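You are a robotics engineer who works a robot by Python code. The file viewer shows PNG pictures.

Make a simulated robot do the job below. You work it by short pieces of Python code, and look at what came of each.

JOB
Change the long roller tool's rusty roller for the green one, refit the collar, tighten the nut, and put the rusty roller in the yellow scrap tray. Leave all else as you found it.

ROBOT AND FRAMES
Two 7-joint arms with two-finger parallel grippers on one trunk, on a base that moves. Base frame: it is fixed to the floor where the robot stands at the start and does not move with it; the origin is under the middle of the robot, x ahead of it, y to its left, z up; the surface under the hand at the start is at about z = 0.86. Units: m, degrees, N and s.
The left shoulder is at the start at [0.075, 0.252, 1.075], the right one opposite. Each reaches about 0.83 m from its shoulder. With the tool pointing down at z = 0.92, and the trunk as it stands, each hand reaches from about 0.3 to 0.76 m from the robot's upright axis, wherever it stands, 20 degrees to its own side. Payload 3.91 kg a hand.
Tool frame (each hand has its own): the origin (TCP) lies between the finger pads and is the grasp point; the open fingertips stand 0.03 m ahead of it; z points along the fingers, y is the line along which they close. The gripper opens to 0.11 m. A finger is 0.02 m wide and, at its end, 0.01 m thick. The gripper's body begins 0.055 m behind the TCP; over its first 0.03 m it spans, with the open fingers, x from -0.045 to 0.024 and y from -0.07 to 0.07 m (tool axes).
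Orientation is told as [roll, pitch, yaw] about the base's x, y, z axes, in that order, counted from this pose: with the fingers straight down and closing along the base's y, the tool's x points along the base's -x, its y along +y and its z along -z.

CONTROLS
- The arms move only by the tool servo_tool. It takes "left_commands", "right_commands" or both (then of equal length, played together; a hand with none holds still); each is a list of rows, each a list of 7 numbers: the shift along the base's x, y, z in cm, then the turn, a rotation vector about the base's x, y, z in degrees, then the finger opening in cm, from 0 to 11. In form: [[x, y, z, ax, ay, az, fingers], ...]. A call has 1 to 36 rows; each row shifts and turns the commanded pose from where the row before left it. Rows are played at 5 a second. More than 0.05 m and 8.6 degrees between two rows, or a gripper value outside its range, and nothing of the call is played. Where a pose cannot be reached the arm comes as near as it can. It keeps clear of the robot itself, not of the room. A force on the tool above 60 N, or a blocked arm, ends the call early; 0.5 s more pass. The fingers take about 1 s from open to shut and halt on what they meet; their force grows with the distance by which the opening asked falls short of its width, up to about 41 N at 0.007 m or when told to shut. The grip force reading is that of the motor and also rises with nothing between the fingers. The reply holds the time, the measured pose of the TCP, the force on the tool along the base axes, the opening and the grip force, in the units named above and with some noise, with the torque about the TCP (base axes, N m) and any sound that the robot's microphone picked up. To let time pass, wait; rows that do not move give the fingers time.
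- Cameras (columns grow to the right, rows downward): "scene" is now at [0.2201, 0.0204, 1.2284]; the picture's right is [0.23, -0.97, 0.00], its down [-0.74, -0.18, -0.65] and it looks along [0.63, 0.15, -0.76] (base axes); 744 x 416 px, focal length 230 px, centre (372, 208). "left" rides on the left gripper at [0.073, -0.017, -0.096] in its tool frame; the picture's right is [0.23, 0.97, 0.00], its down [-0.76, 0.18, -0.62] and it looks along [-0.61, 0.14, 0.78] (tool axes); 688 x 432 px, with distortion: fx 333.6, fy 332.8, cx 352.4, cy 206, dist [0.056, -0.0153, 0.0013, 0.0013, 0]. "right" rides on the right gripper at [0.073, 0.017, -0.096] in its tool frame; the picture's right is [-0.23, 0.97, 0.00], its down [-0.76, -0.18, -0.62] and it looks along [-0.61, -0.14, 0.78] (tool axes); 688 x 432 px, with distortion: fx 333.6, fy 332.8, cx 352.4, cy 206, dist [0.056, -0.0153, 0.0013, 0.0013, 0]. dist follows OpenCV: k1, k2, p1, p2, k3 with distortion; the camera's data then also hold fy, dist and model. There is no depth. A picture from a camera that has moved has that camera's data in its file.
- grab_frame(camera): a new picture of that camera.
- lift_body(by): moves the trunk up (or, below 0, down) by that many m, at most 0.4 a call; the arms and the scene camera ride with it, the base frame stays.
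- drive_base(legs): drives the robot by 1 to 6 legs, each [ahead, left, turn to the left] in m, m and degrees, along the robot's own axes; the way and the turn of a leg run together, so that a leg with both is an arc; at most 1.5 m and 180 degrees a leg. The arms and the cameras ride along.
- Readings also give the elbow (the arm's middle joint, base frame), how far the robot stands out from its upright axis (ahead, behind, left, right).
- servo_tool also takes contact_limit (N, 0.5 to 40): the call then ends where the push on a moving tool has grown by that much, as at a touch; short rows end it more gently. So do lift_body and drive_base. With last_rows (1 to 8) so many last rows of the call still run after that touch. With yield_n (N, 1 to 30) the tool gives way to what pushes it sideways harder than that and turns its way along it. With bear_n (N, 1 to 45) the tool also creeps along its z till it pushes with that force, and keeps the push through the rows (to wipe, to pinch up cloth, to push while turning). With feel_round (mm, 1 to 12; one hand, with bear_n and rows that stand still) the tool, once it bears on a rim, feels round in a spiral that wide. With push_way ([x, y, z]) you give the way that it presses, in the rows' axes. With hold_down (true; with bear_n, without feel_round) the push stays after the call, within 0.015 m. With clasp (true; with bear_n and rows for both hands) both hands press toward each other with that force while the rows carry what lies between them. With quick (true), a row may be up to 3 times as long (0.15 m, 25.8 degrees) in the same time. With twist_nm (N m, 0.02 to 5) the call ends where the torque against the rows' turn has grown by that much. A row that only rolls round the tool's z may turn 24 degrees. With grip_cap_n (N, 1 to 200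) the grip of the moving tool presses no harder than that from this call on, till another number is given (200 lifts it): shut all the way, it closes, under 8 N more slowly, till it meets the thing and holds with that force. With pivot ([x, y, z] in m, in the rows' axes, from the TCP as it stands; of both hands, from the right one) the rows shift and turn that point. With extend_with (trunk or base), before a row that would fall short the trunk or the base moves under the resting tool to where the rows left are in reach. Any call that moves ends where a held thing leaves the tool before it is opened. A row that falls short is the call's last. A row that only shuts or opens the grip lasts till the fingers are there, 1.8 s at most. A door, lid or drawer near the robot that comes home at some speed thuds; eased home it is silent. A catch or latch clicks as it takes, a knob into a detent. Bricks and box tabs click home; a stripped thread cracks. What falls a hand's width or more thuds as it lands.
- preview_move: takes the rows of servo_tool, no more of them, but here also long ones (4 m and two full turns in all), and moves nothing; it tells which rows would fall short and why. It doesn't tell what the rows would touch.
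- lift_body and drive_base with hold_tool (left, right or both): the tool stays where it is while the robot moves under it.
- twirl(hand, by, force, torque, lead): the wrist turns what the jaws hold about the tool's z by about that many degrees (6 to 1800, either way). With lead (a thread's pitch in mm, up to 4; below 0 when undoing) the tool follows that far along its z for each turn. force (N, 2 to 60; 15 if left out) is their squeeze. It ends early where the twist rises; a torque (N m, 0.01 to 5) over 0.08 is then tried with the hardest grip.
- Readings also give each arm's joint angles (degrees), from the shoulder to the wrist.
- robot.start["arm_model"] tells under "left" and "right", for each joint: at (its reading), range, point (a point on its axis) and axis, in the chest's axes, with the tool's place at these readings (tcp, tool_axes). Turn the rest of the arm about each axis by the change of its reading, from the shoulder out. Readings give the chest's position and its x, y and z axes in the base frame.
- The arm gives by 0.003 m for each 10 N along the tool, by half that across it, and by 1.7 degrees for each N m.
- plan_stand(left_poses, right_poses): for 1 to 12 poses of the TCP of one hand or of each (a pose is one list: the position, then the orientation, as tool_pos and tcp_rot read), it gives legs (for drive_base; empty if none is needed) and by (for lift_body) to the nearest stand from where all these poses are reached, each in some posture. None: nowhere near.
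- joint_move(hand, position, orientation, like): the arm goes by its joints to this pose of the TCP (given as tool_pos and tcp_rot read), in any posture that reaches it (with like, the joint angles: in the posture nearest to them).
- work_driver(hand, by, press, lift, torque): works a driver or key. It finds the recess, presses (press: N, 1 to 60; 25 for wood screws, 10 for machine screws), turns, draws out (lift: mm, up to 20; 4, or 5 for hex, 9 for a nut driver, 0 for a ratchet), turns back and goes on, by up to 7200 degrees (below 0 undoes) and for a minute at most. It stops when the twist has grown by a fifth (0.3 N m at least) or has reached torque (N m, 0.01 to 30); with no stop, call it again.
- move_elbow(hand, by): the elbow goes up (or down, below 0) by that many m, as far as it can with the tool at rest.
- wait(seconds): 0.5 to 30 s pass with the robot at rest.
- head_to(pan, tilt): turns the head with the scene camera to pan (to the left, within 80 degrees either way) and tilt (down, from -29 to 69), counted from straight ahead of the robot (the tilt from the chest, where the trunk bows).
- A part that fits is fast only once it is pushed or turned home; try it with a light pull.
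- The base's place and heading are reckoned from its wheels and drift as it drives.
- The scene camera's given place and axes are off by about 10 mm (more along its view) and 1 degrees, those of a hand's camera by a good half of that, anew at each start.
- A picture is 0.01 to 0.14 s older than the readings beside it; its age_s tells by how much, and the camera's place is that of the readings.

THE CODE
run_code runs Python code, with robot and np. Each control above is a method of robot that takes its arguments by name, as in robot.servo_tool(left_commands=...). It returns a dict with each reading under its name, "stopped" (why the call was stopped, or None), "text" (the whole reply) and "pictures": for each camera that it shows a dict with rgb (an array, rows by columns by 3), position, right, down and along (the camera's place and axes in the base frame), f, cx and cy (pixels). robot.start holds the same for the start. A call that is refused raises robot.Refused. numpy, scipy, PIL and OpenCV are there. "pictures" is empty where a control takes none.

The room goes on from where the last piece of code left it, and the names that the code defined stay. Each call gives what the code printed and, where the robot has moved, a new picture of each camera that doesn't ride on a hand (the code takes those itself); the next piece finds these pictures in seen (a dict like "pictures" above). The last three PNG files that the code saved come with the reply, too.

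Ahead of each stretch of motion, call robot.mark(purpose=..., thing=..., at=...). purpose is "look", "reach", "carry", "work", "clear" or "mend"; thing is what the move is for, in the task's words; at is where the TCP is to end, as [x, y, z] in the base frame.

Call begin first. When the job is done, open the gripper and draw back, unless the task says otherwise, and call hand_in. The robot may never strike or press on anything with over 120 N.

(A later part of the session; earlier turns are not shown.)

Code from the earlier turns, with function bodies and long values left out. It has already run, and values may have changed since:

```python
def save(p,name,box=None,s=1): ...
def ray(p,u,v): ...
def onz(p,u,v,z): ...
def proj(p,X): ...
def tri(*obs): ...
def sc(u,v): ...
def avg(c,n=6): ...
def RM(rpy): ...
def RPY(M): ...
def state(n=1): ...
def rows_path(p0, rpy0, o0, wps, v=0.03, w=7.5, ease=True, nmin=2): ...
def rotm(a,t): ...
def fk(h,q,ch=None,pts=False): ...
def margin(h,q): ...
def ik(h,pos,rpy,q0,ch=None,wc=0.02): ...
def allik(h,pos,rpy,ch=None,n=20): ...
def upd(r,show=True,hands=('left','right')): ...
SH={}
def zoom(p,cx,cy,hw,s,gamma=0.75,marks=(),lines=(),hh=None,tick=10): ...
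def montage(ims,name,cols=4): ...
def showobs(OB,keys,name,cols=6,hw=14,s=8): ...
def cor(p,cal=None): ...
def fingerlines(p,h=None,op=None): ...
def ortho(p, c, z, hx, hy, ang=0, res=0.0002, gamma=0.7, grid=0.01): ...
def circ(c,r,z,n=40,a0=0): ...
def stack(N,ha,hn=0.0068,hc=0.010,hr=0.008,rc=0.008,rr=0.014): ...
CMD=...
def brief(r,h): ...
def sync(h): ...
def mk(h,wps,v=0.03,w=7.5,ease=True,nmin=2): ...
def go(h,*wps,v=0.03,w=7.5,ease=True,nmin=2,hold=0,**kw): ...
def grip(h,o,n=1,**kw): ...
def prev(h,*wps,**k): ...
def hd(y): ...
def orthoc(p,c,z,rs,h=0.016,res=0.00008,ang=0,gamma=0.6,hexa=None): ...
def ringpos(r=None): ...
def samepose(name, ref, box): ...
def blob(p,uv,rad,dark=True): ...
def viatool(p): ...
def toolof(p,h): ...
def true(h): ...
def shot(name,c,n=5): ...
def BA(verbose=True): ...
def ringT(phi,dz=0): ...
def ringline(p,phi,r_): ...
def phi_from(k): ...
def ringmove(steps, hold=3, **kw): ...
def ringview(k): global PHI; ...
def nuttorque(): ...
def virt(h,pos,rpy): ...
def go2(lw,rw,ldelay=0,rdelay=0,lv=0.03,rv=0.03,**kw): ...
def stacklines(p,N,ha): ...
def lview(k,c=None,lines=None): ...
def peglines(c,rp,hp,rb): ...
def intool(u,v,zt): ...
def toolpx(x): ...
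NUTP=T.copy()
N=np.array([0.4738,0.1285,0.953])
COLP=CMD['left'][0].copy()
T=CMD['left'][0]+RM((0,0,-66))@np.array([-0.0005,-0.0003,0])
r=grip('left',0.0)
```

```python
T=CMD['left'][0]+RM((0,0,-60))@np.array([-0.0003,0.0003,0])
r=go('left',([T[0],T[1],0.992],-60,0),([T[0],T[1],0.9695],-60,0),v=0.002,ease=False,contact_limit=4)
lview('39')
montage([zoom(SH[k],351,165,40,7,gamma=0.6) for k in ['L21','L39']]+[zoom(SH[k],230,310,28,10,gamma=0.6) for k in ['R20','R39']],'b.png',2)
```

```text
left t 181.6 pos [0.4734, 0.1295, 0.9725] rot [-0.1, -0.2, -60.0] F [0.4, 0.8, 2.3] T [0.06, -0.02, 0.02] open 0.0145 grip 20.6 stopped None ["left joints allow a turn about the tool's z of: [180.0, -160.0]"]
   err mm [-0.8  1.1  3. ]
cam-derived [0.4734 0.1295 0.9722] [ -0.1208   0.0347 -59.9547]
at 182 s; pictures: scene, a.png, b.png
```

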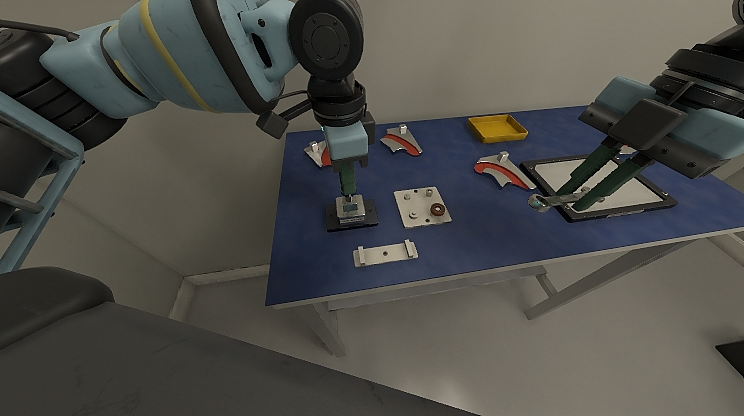

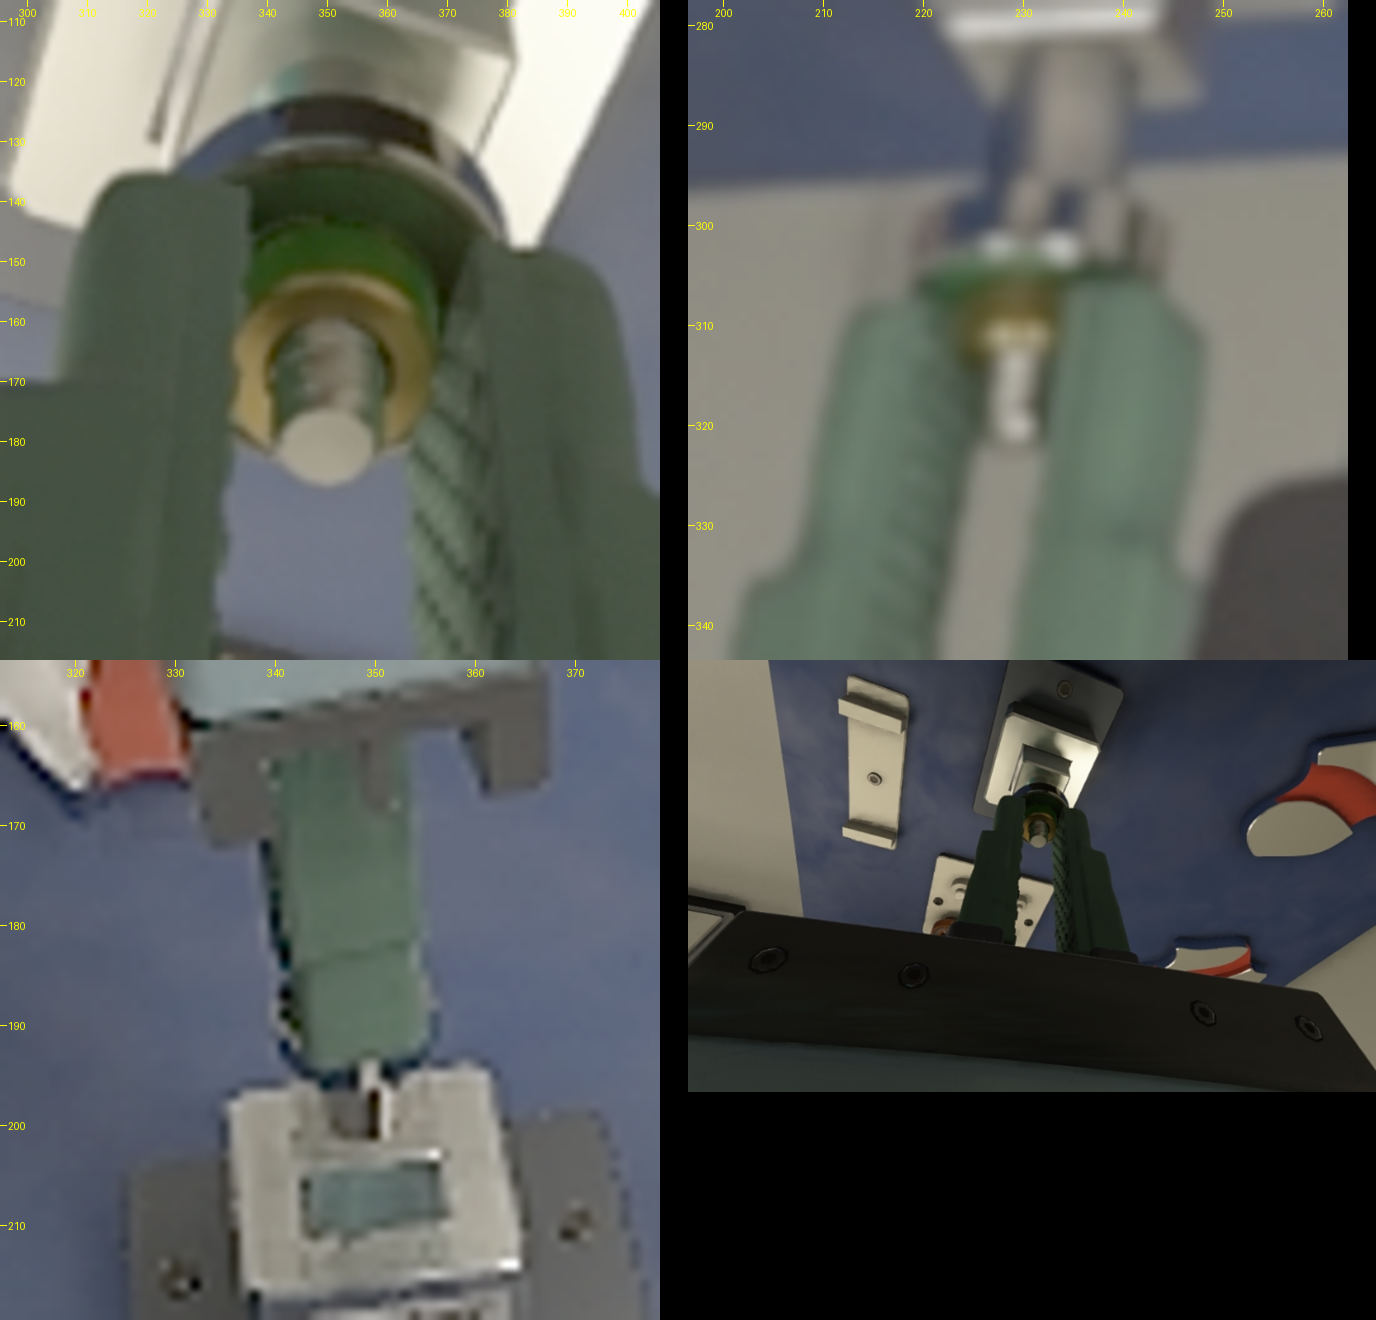

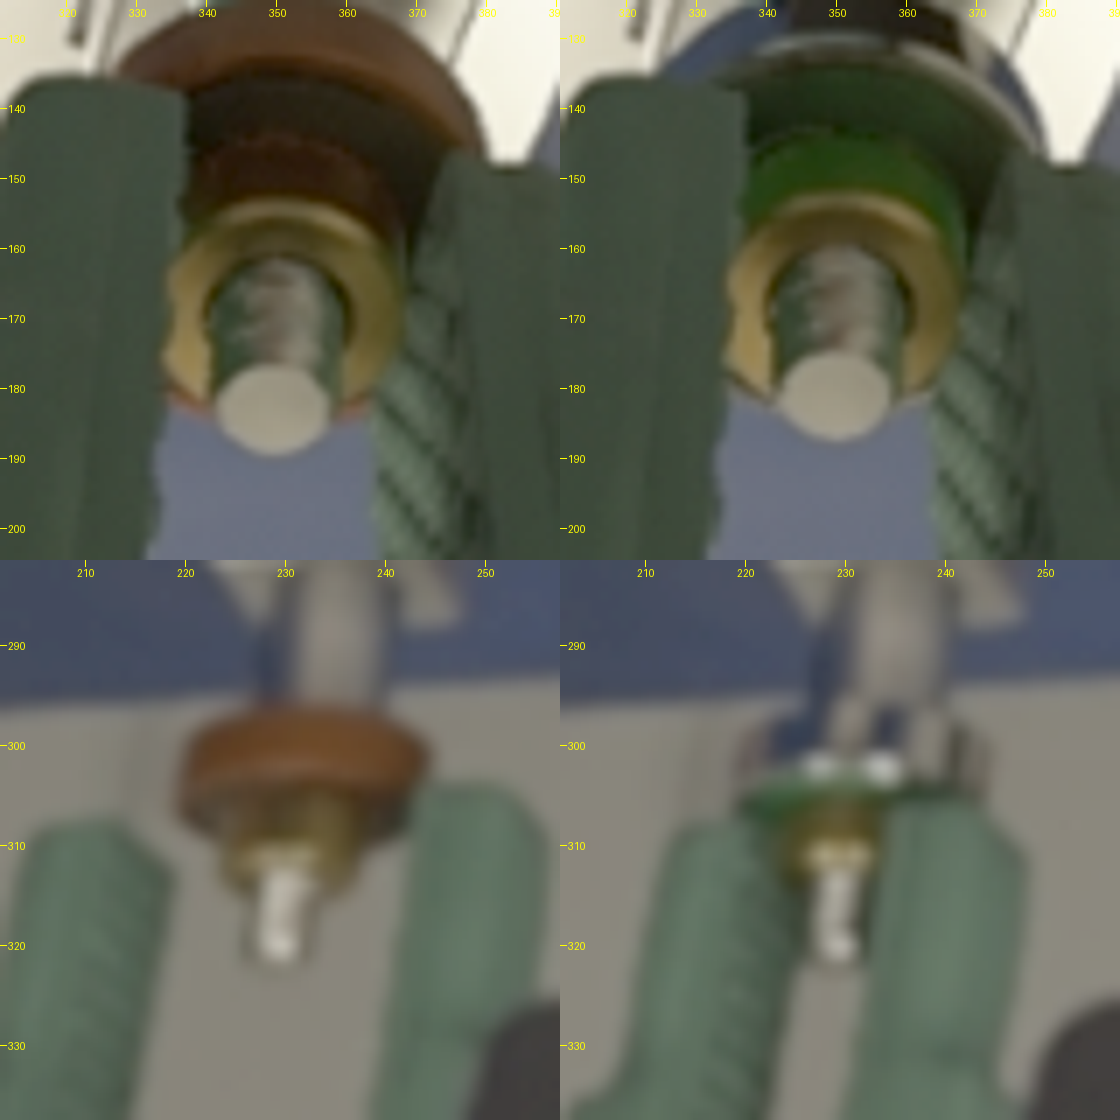

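```python
robot.mark(purpose='clear',thing='collar',at=[float(T[0]),float(T[1]),1.0])
grip('left',0.028)
robot.mark(purpose='reach',thing='nut',at=list(map(float,NUTP)))
go('left',([T[0],T[1],1.0],-60,0.028),([0.51,0.07,0.998],-55,0.028),([NUTP[0],NUTP[1],0.95],-46,0.028),(NUTP+[0,0,0.018],-46,0.028),(NUTP+[0,0,-0.0007],-46,0.028),v=0.018)
lview('40')
montage([zoom(SH[k],351,165,40,7,gamma=0.6) for k in ['L19','L40']],'b.png',2)
```

```text
left t 182.2 pos [0.4732, 0.1284, 0.9711] rot [-0.1, -0.1, -60.0] F [0.3, -0.6, -0.2] T [0.0, 0.02, -0.01] open 0.0276 grip 0.1 stopped None ["left joints allow a turn about the tool's z of: [180.0, -160.0]"]
left t 186.1 pos [0.5623, -0.0158, 0.9048] rot [0.3, 0.2, -46.1] F [-0.1, -0.5, -0.6] T [0.0, -0.02, -0.01] open 0.0276 grip 0.0 stopped None ["left joints allow a turn about the tool's z of: [190.0, -150.0]"]
   err mm [0.2 1.  1.4]
cam-derived [ 0.5638 -0.0157  0.9054] [  0.0982   0.1278 -46.0903]
at 186 s; pictures: scene, a.png, b.png
```

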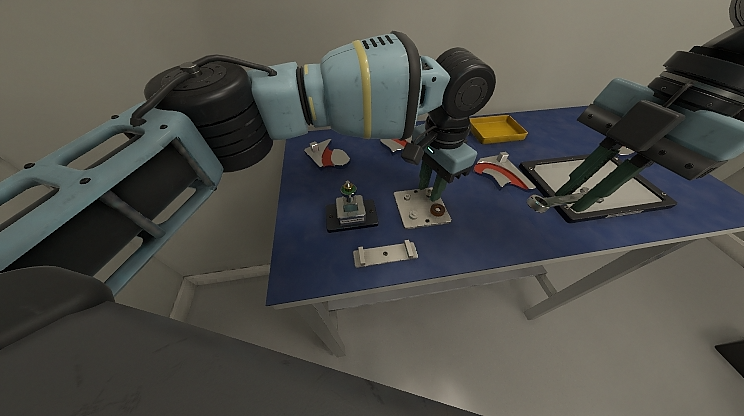

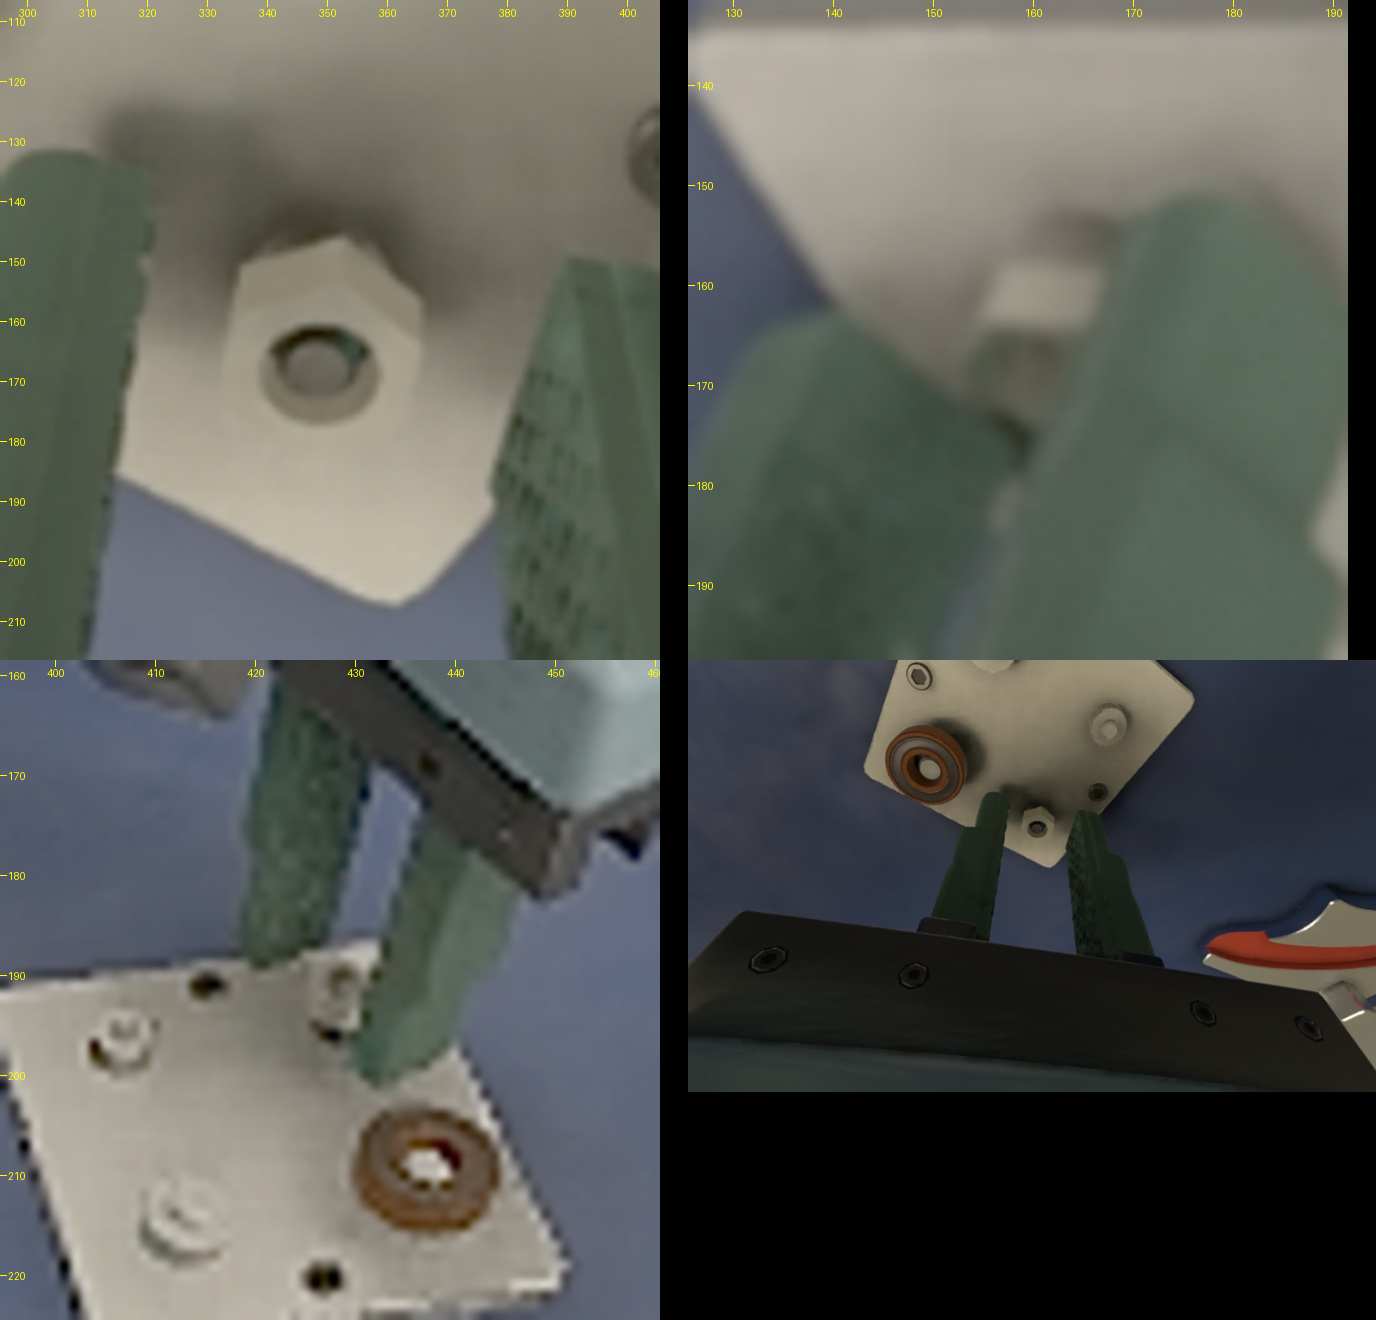

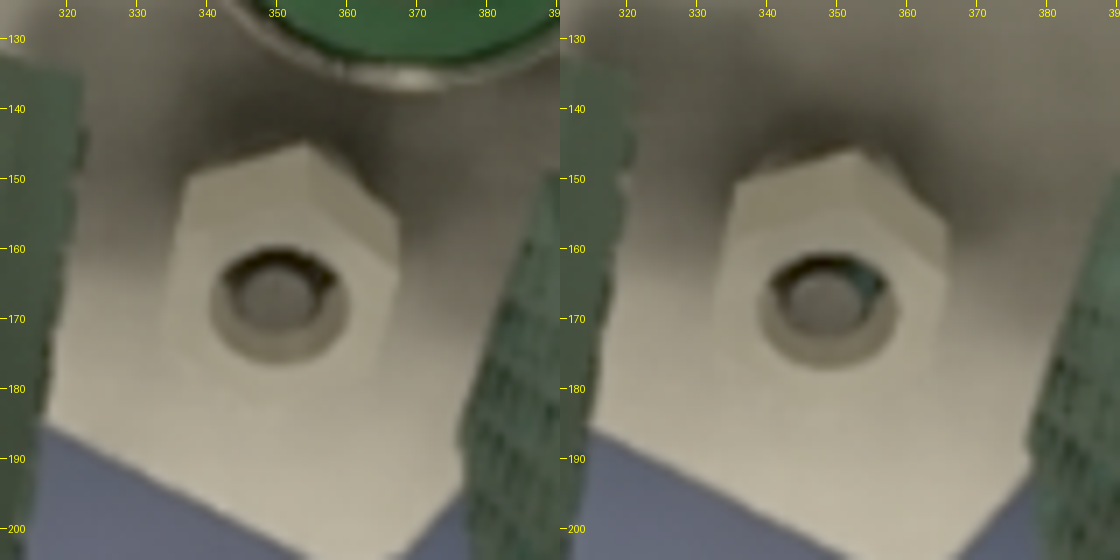

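```python
r=grip('left',0.0)
if 0.011<r['left_opening']<0.014:
    robot.mark(purpose='carry',thing='nut',at=[float(N[0]),float(N[1]),0.984])
    W=[(NUTP+[0,0,0.022],-46,0),([0.535,0.03,0.995],5,0),([N[0]+0.004,N[1]-0.008,1.005],58,0),([N[0],N[1],0.9945],60,0)]
    prev('left',*W,v=0.016)
    go('left',*W,v=0.016)
lview('41')
montage([zoom(SH[k],351,152,40,7,gamma=0.6,marks=toolpx([[0,0,z] for z in (0.025,0.0385,0.0487)])) for k in ['L16','L41']]+[zoom(SH[k],228,320,28,10,gamma=0.6) for k in ['R16','R41']],'b.png',2)
print(toolpx([[0,0,z] for z in (0.025,0.0385,0.0487)]))
```

```text
left t 187.0 pos [0.5625, -0.016, 0.9046] rot [0.3, 0.2, -46.1] F [0.5, -1.1, -0.2] T [0.01, 0.04, -0.02] open 0.0126 grip 20.3 stopped None ["left joints allow a turn about the tool's z of: [190.0, -150.0]"]
19 every row is in reach
left t 191.2 pos [0.4737, 0.1289, 0.995] rot [0.0, 0.1, 60.0] F [-0.4, 0.2, -0.3] T [-0.03, -0.01, 0.0] open 0.0126 grip 19.7 stopped None ["left joints allow a turn about the tool's z of: [300.0, -40.0]"]
   err mm [-0.1  0.4  0.5]
cam-derived [0.4738 0.131  0.996 ] [-0.0253  0.1379 60.0605]
[[350.7846 168.5881]
 [350.9729 152.5566]
 [351.0997 141.842 ]]
at 191 s; pictures: scene, a.png, b.png
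```

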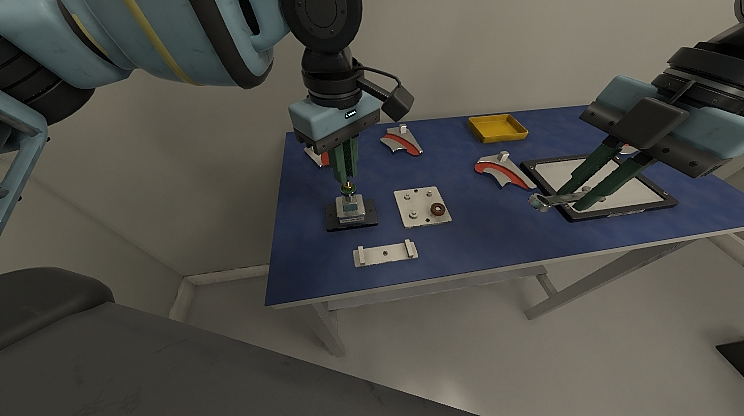

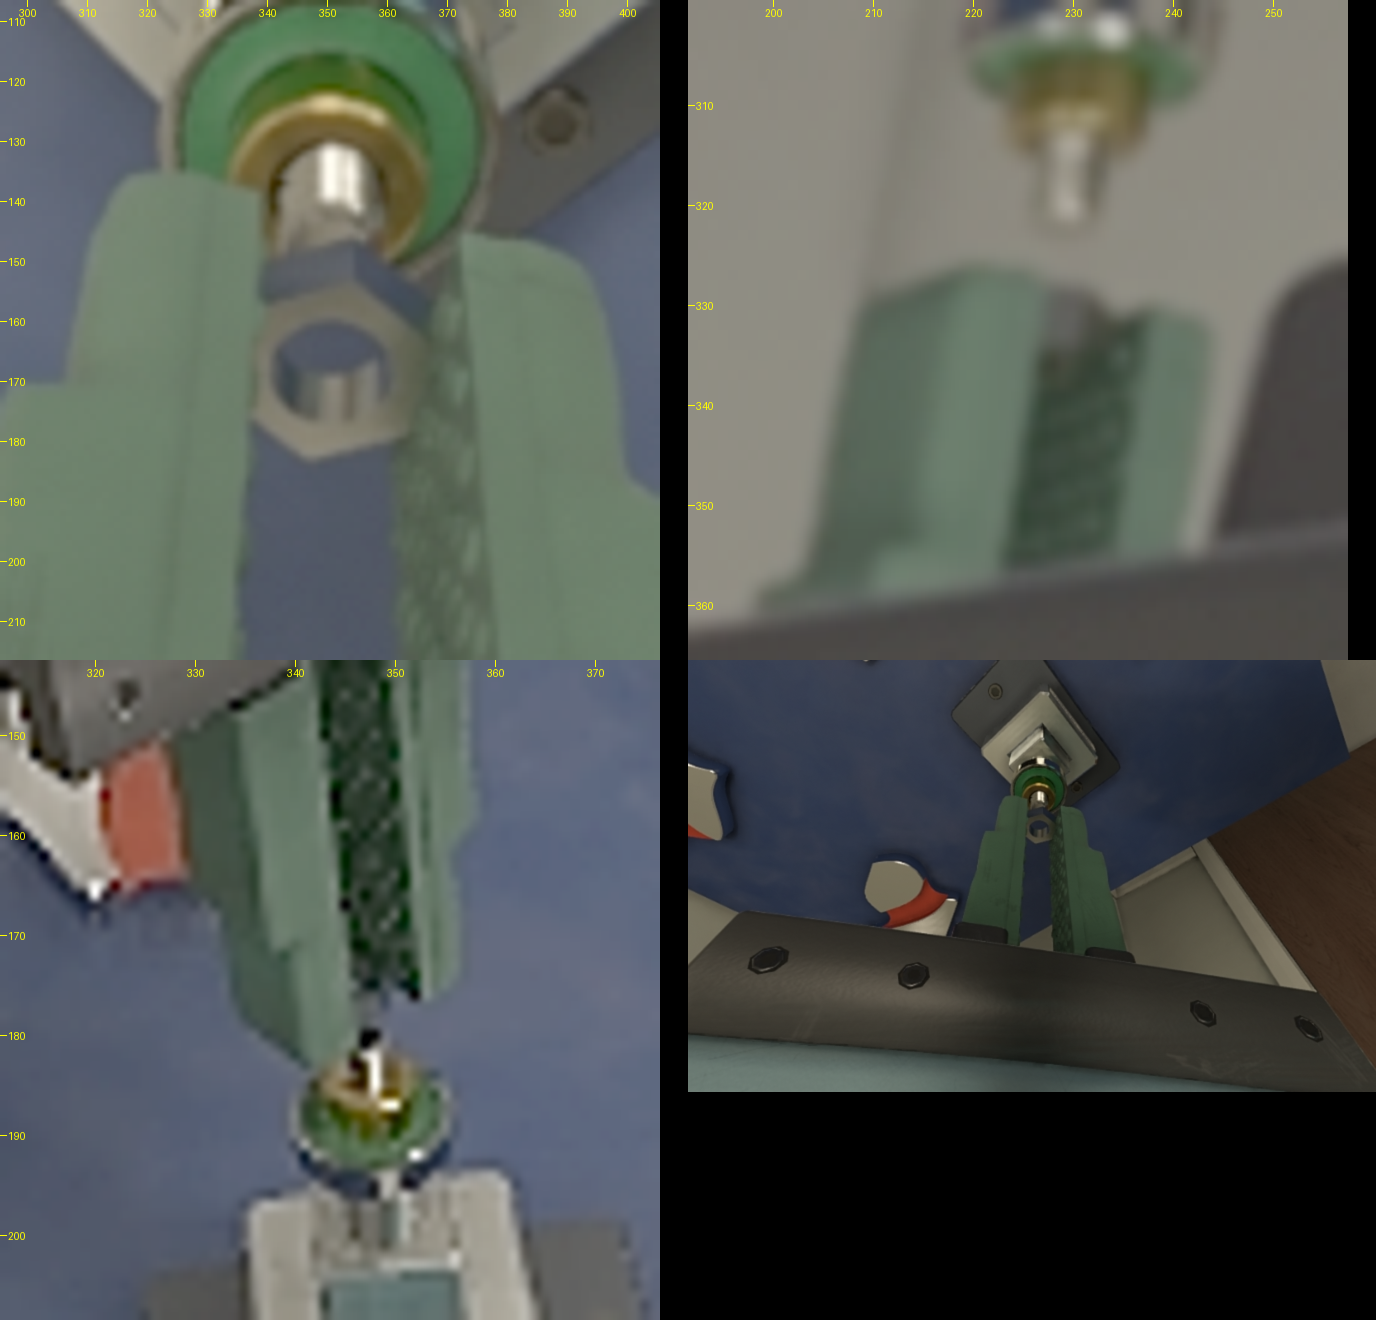

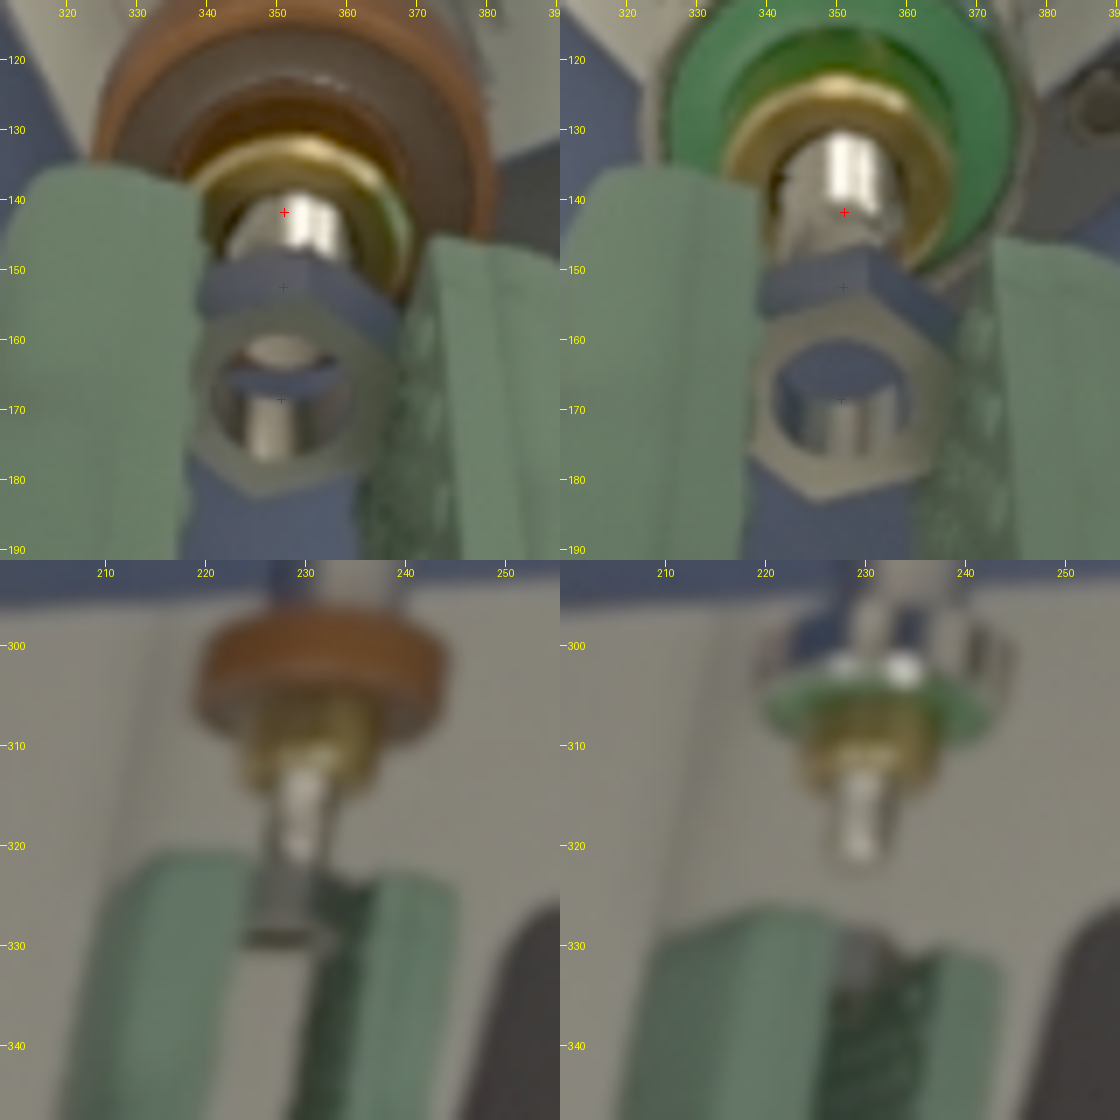

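```python
print(intool(350.2,137.3,0.0487),intool(350,129.5,0.0567),intool(350.6,168.3,0.0252))
T=CMD['left'][0]+RM((0,0,60))@np.array([0.0019,-0.0003,0])
r=go('left',([T[0],T[1],0.992],60,0),([T[0],T[1],0.9888],60,0),v=0.002,ease=False,contact_limit=4)
lview('42')
montage([zoom(SH[k],351,152,40,7,gamma=0.6,marks=toolpx([[0,0,z] for z in (0.025,0.033,0.043)])) for k in ['L16','L42']]+[zoom(SH[k],228,320,28,10,gamma=0.6) for k in ['R16','R42']],'b.png',2)
```

```text
[ 0.0022 -0.0009  0.0487] [ 0.0023 -0.0011  0.0567] [-0.     -0.0001  0.0252]
left t 192.4 pos [0.4737, 0.1267, 0.9893] rot [-0.1, 0.1, 59.9] F [-0.2, 0.1, 0.6] T [0.03, -0.01, 0.0] open 0.0126 grip 19.9 stopped None ["left joints allow a turn about the tool's z of: [300.0, -40.0]"]
   err mm [ 0.6 -0.   0.5]
cam-derived [0.4731 0.1269 0.9899] [-0.0357  0.0783 59.9258]
at 192 s; pictures: scene, a.png, b.png
```

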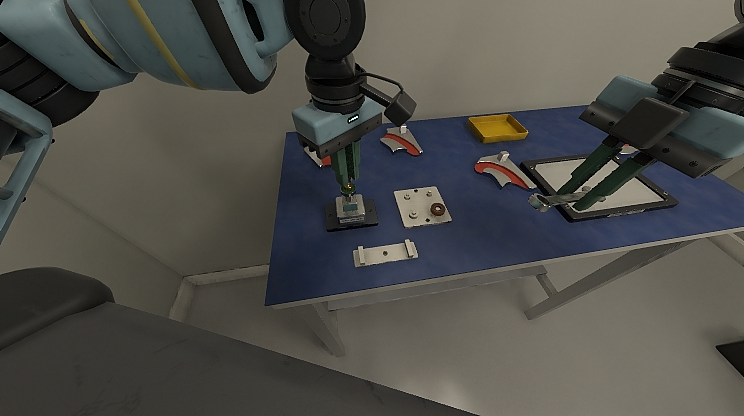

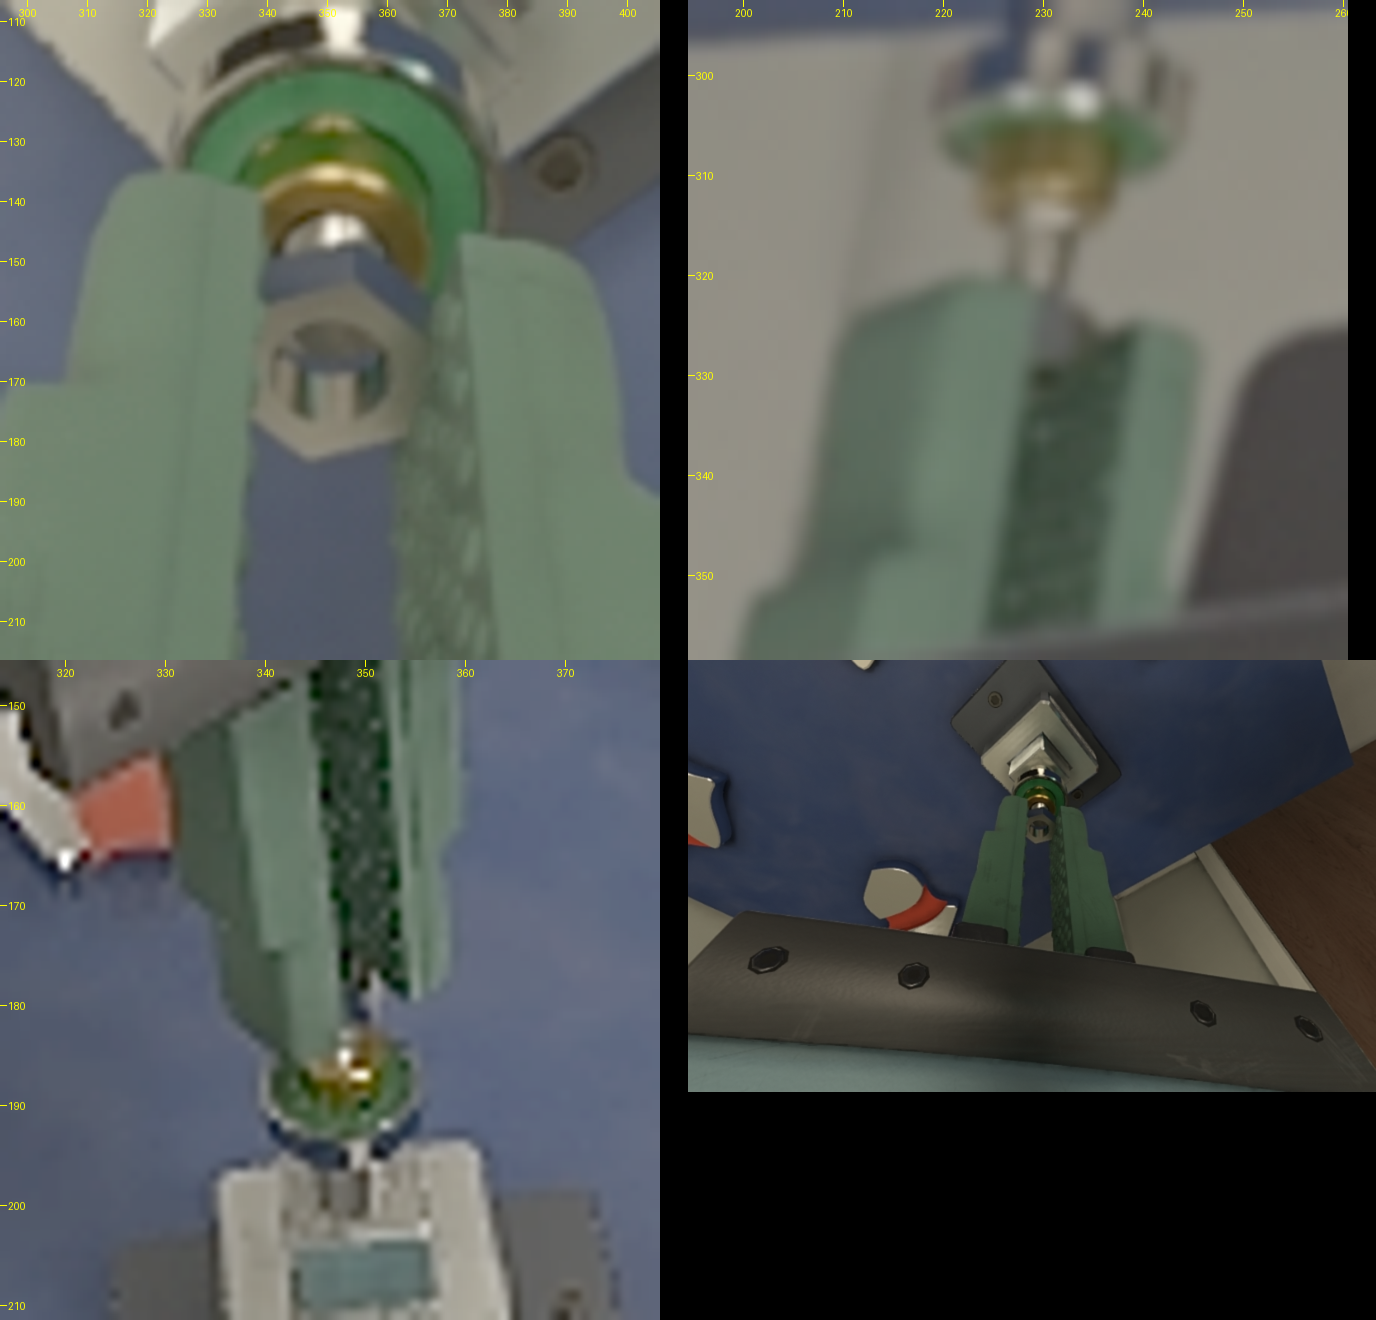

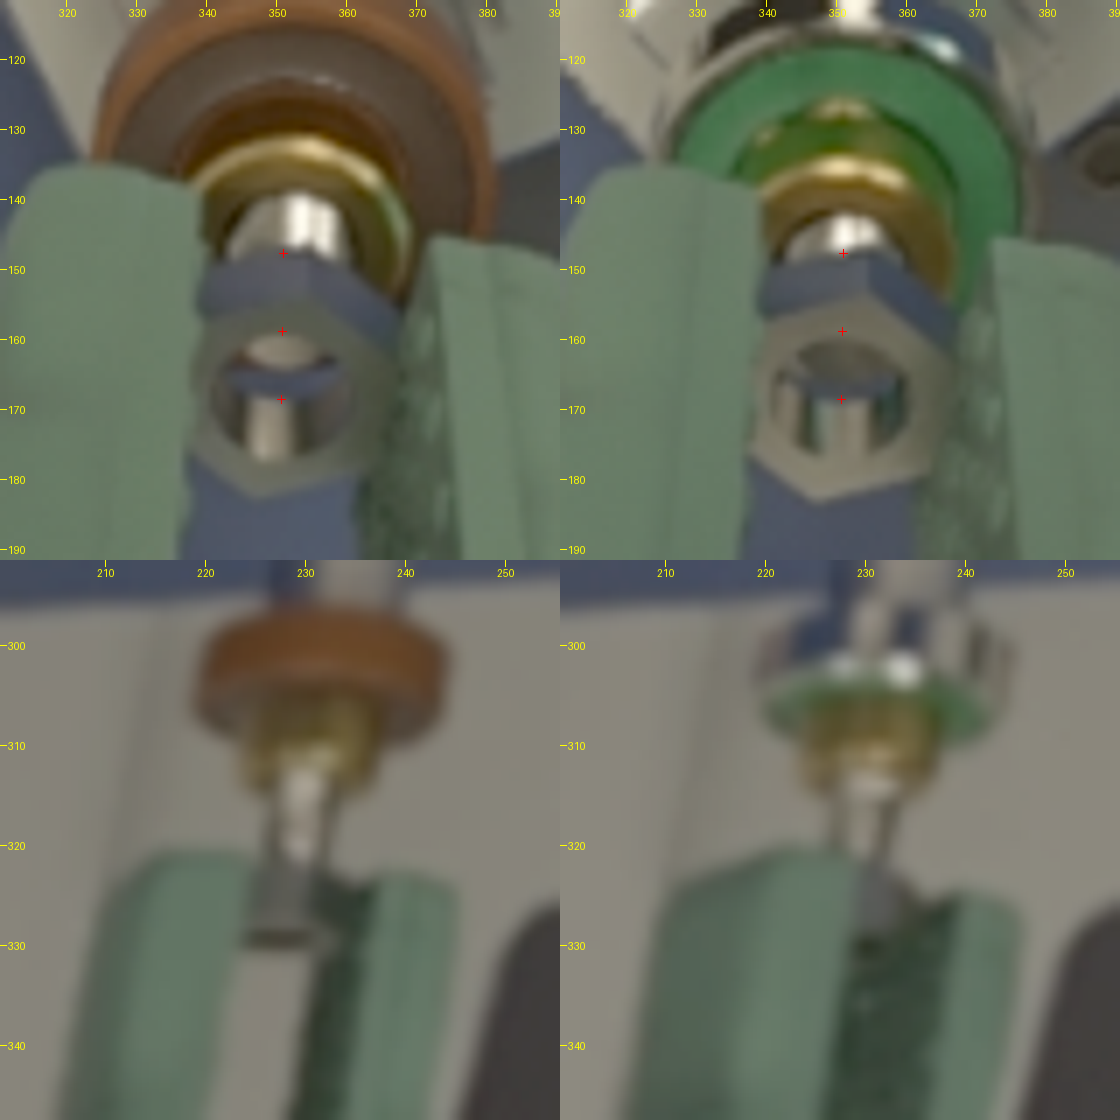

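```python
T=CMD['left'][0]+RM((0,0,60))@np.array([-0.0006,0,0])
r=go('left',([T[0],T[1],0.988],60,0),([T[0],T[1],0.9805],60,0),v=0.001,ease=False,contact_limit=3.5)
lview('43')
```

```text
left t 194.4 pos [0.4739, 0.1278, 0.9829] rot [-0.1, 0.1, 59.9] F [0.2, -0.3, 2.7] T [-0.01, 0.05, -0.04] open 0.0126 grip 19.5 stopped None ["left joints allow a turn about the tool's z of: [300.0, -40.0]"]
   err mm [0.5 0.6 2.4]
cam-derived [0.4734 0.1289 0.983 ] [-0.0562  0.0704 59.9632]
at 194 s; pictures: scene, a.png
```

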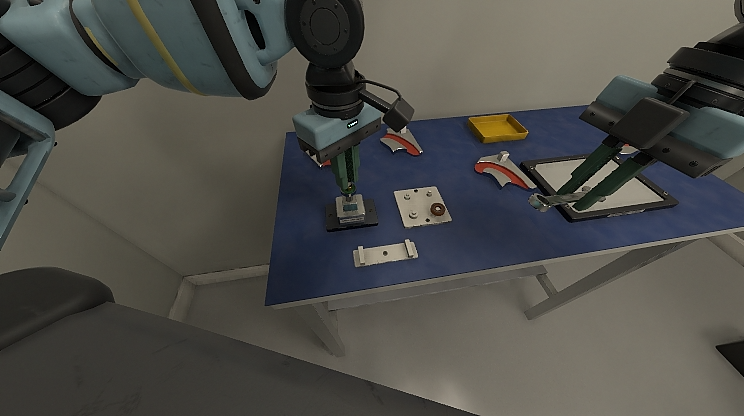

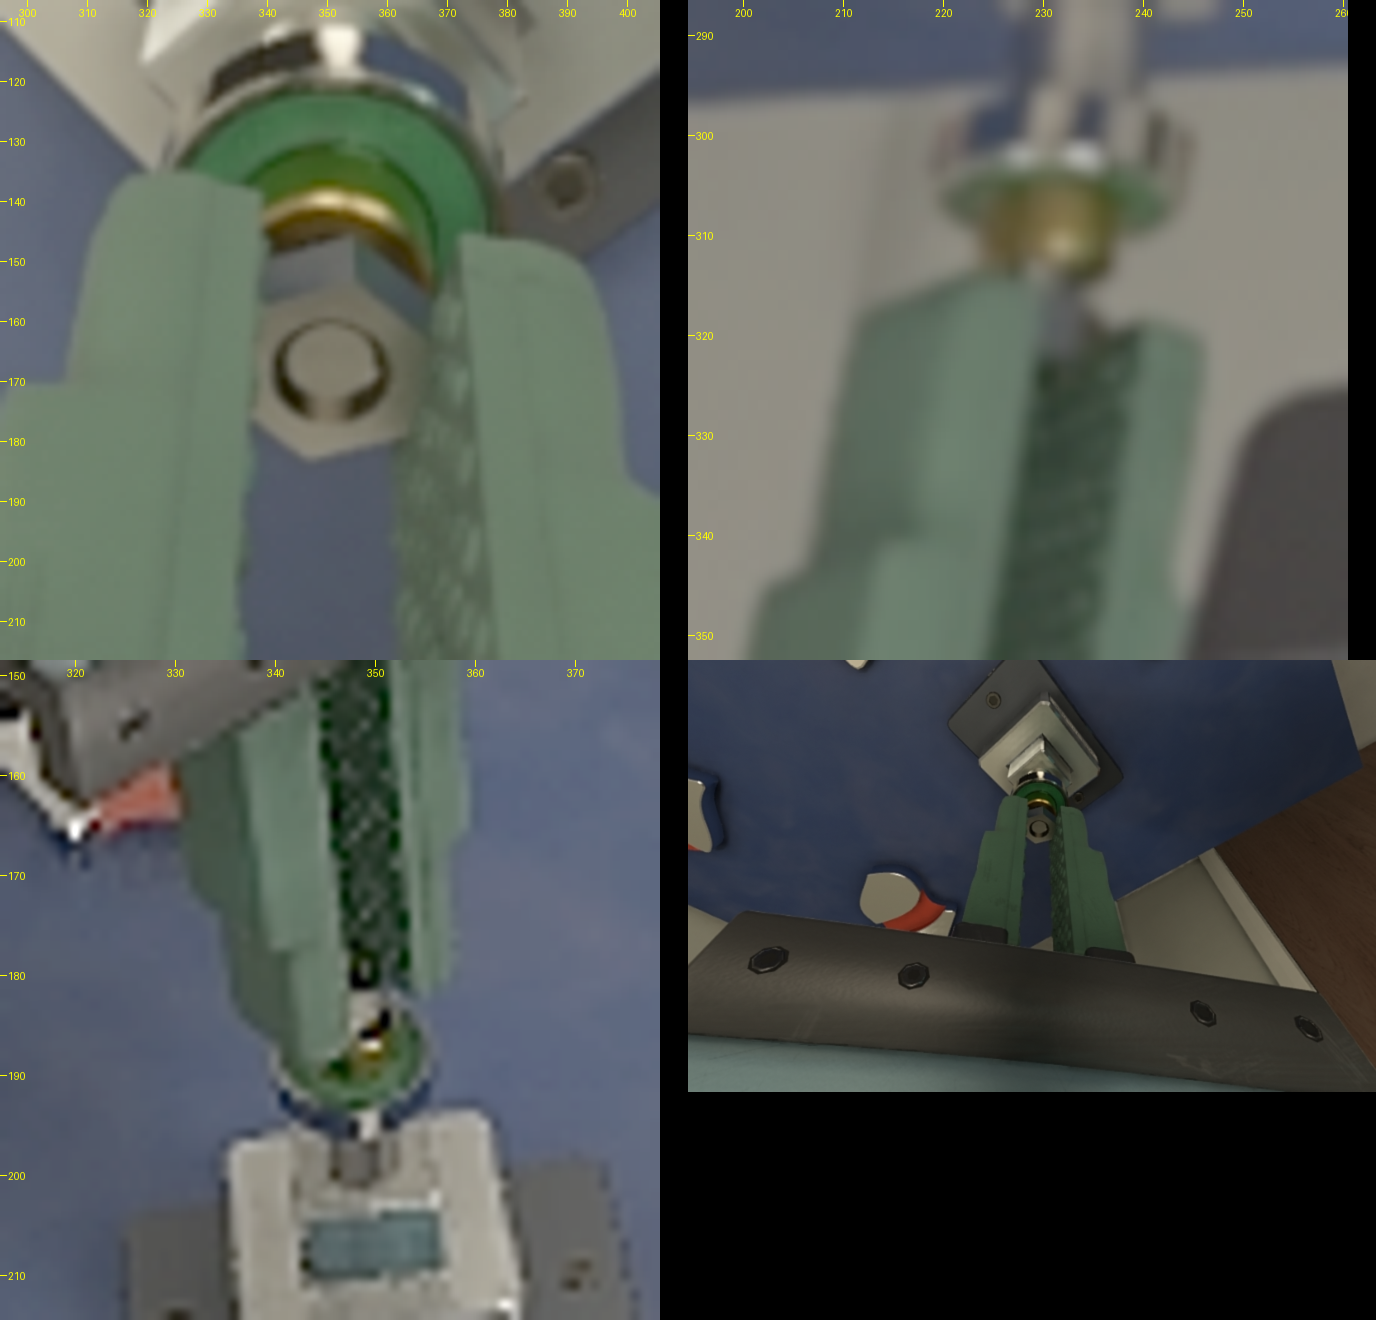

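```python
robot.mark(purpose='work',thing='nut (screw on by hand)',at=[float(N[0]),float(N[1]),0.978])
r=go('left',([0.4738,0.1281,0.9800],-60,0),w=15,twist_nm=0.2)
lview('44')
```

```text
left t 196.8 pos [0.4737, 0.1281, 0.9825] rot [0.1, 0.0, -60.4] F [0.3, 0.7, 4.1] T [0.06, -0.02, 0.02] open 0.0126 grip 20.3 stopped None ["left joints allow a turn about the tool's z of: [180.0, -160.0]"]
   err mm [-0.1  0.   2.5]
cam-derived [0.4738 0.1294 0.9821] [  0.2526  -0.074  -60.3776]
at 197 s; pictures: scene, a.png
```

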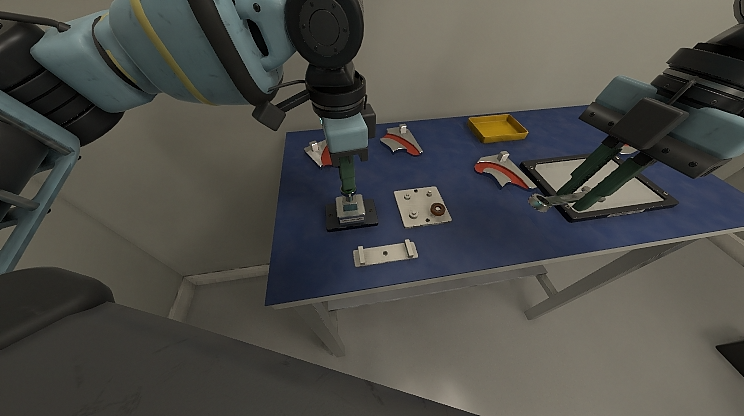

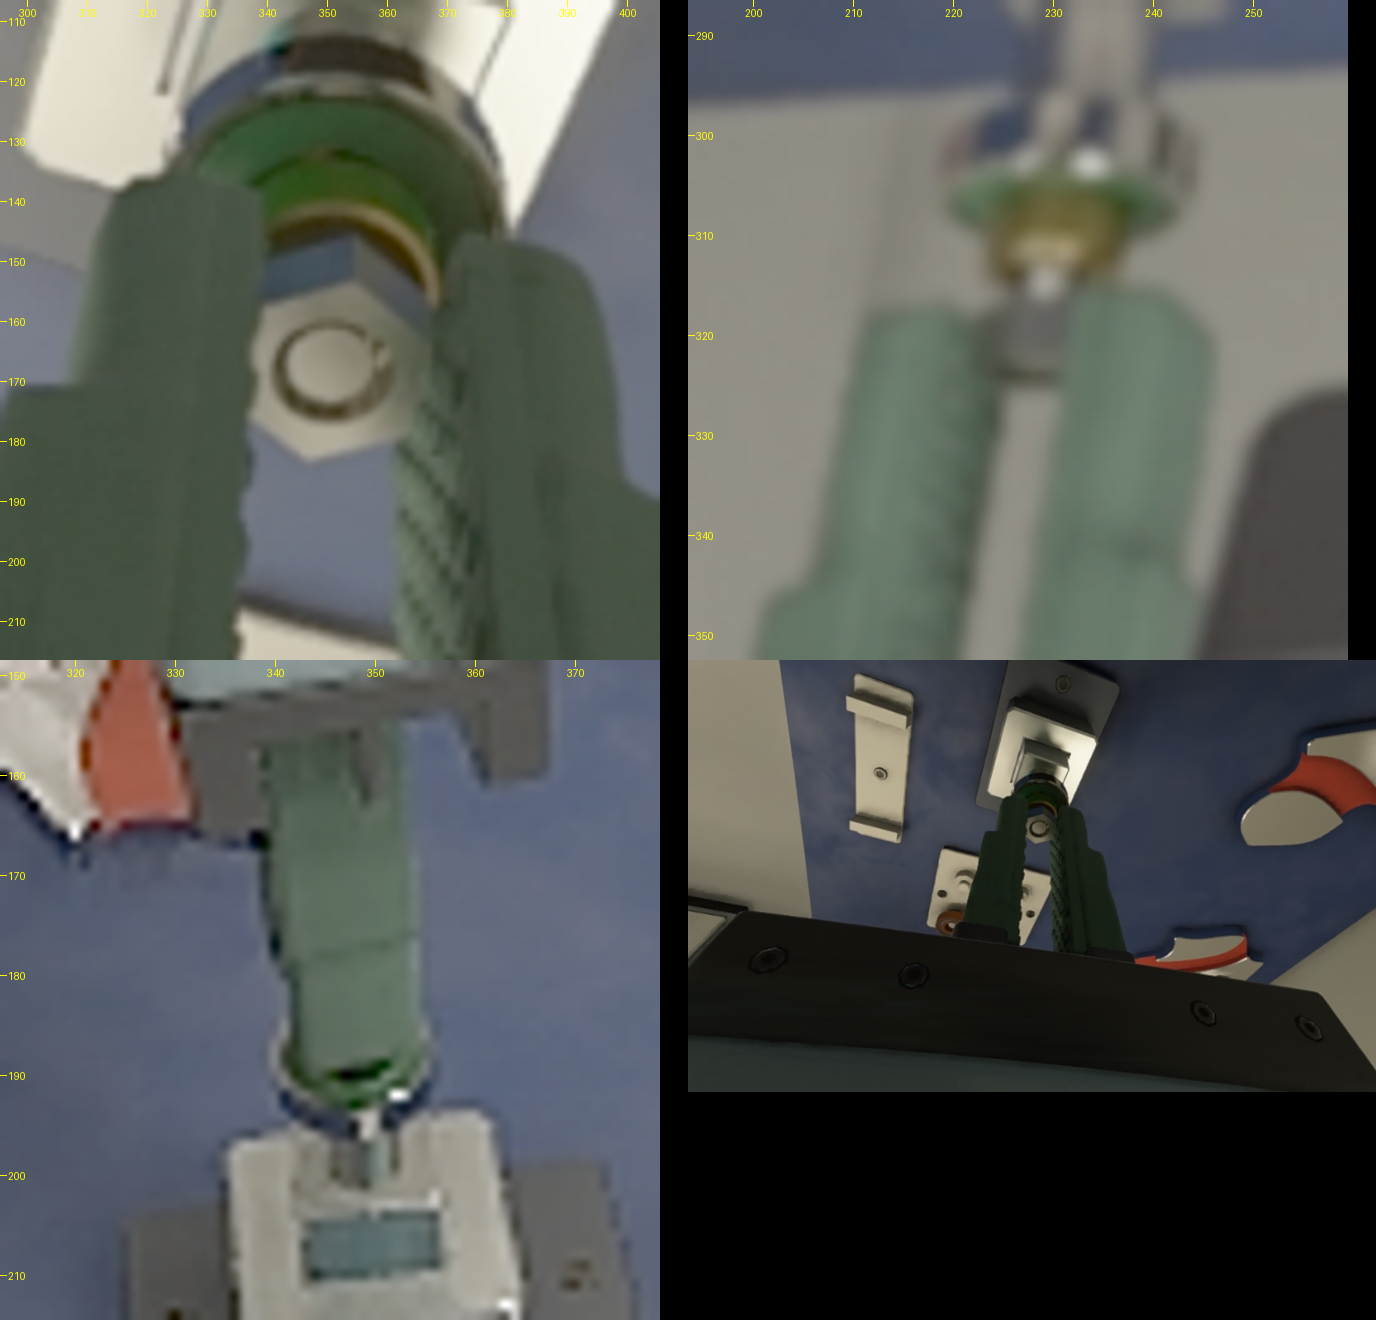

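```python
r=upd(robot.twirl(hand='left',by=720,lead=0.9),False); brief(r,'left')
lview('45')
```

```text
left t 227.4 pos [0.4737, 0.1282, 0.979] rot [0.2, -0.4, -60.7] F [-0.8, -0.5, -0.4] T [0.02, 0.03, -0.03] open 0.0205 grip 0.0 stopped None ['fingers rolled: 720.0', 'strokes: 6']
cam-derived [0.4741 0.1285 0.9799] [  0.0461  -0.3529 -60.542 ]
at 227 s; pictures: scene, a.png
```

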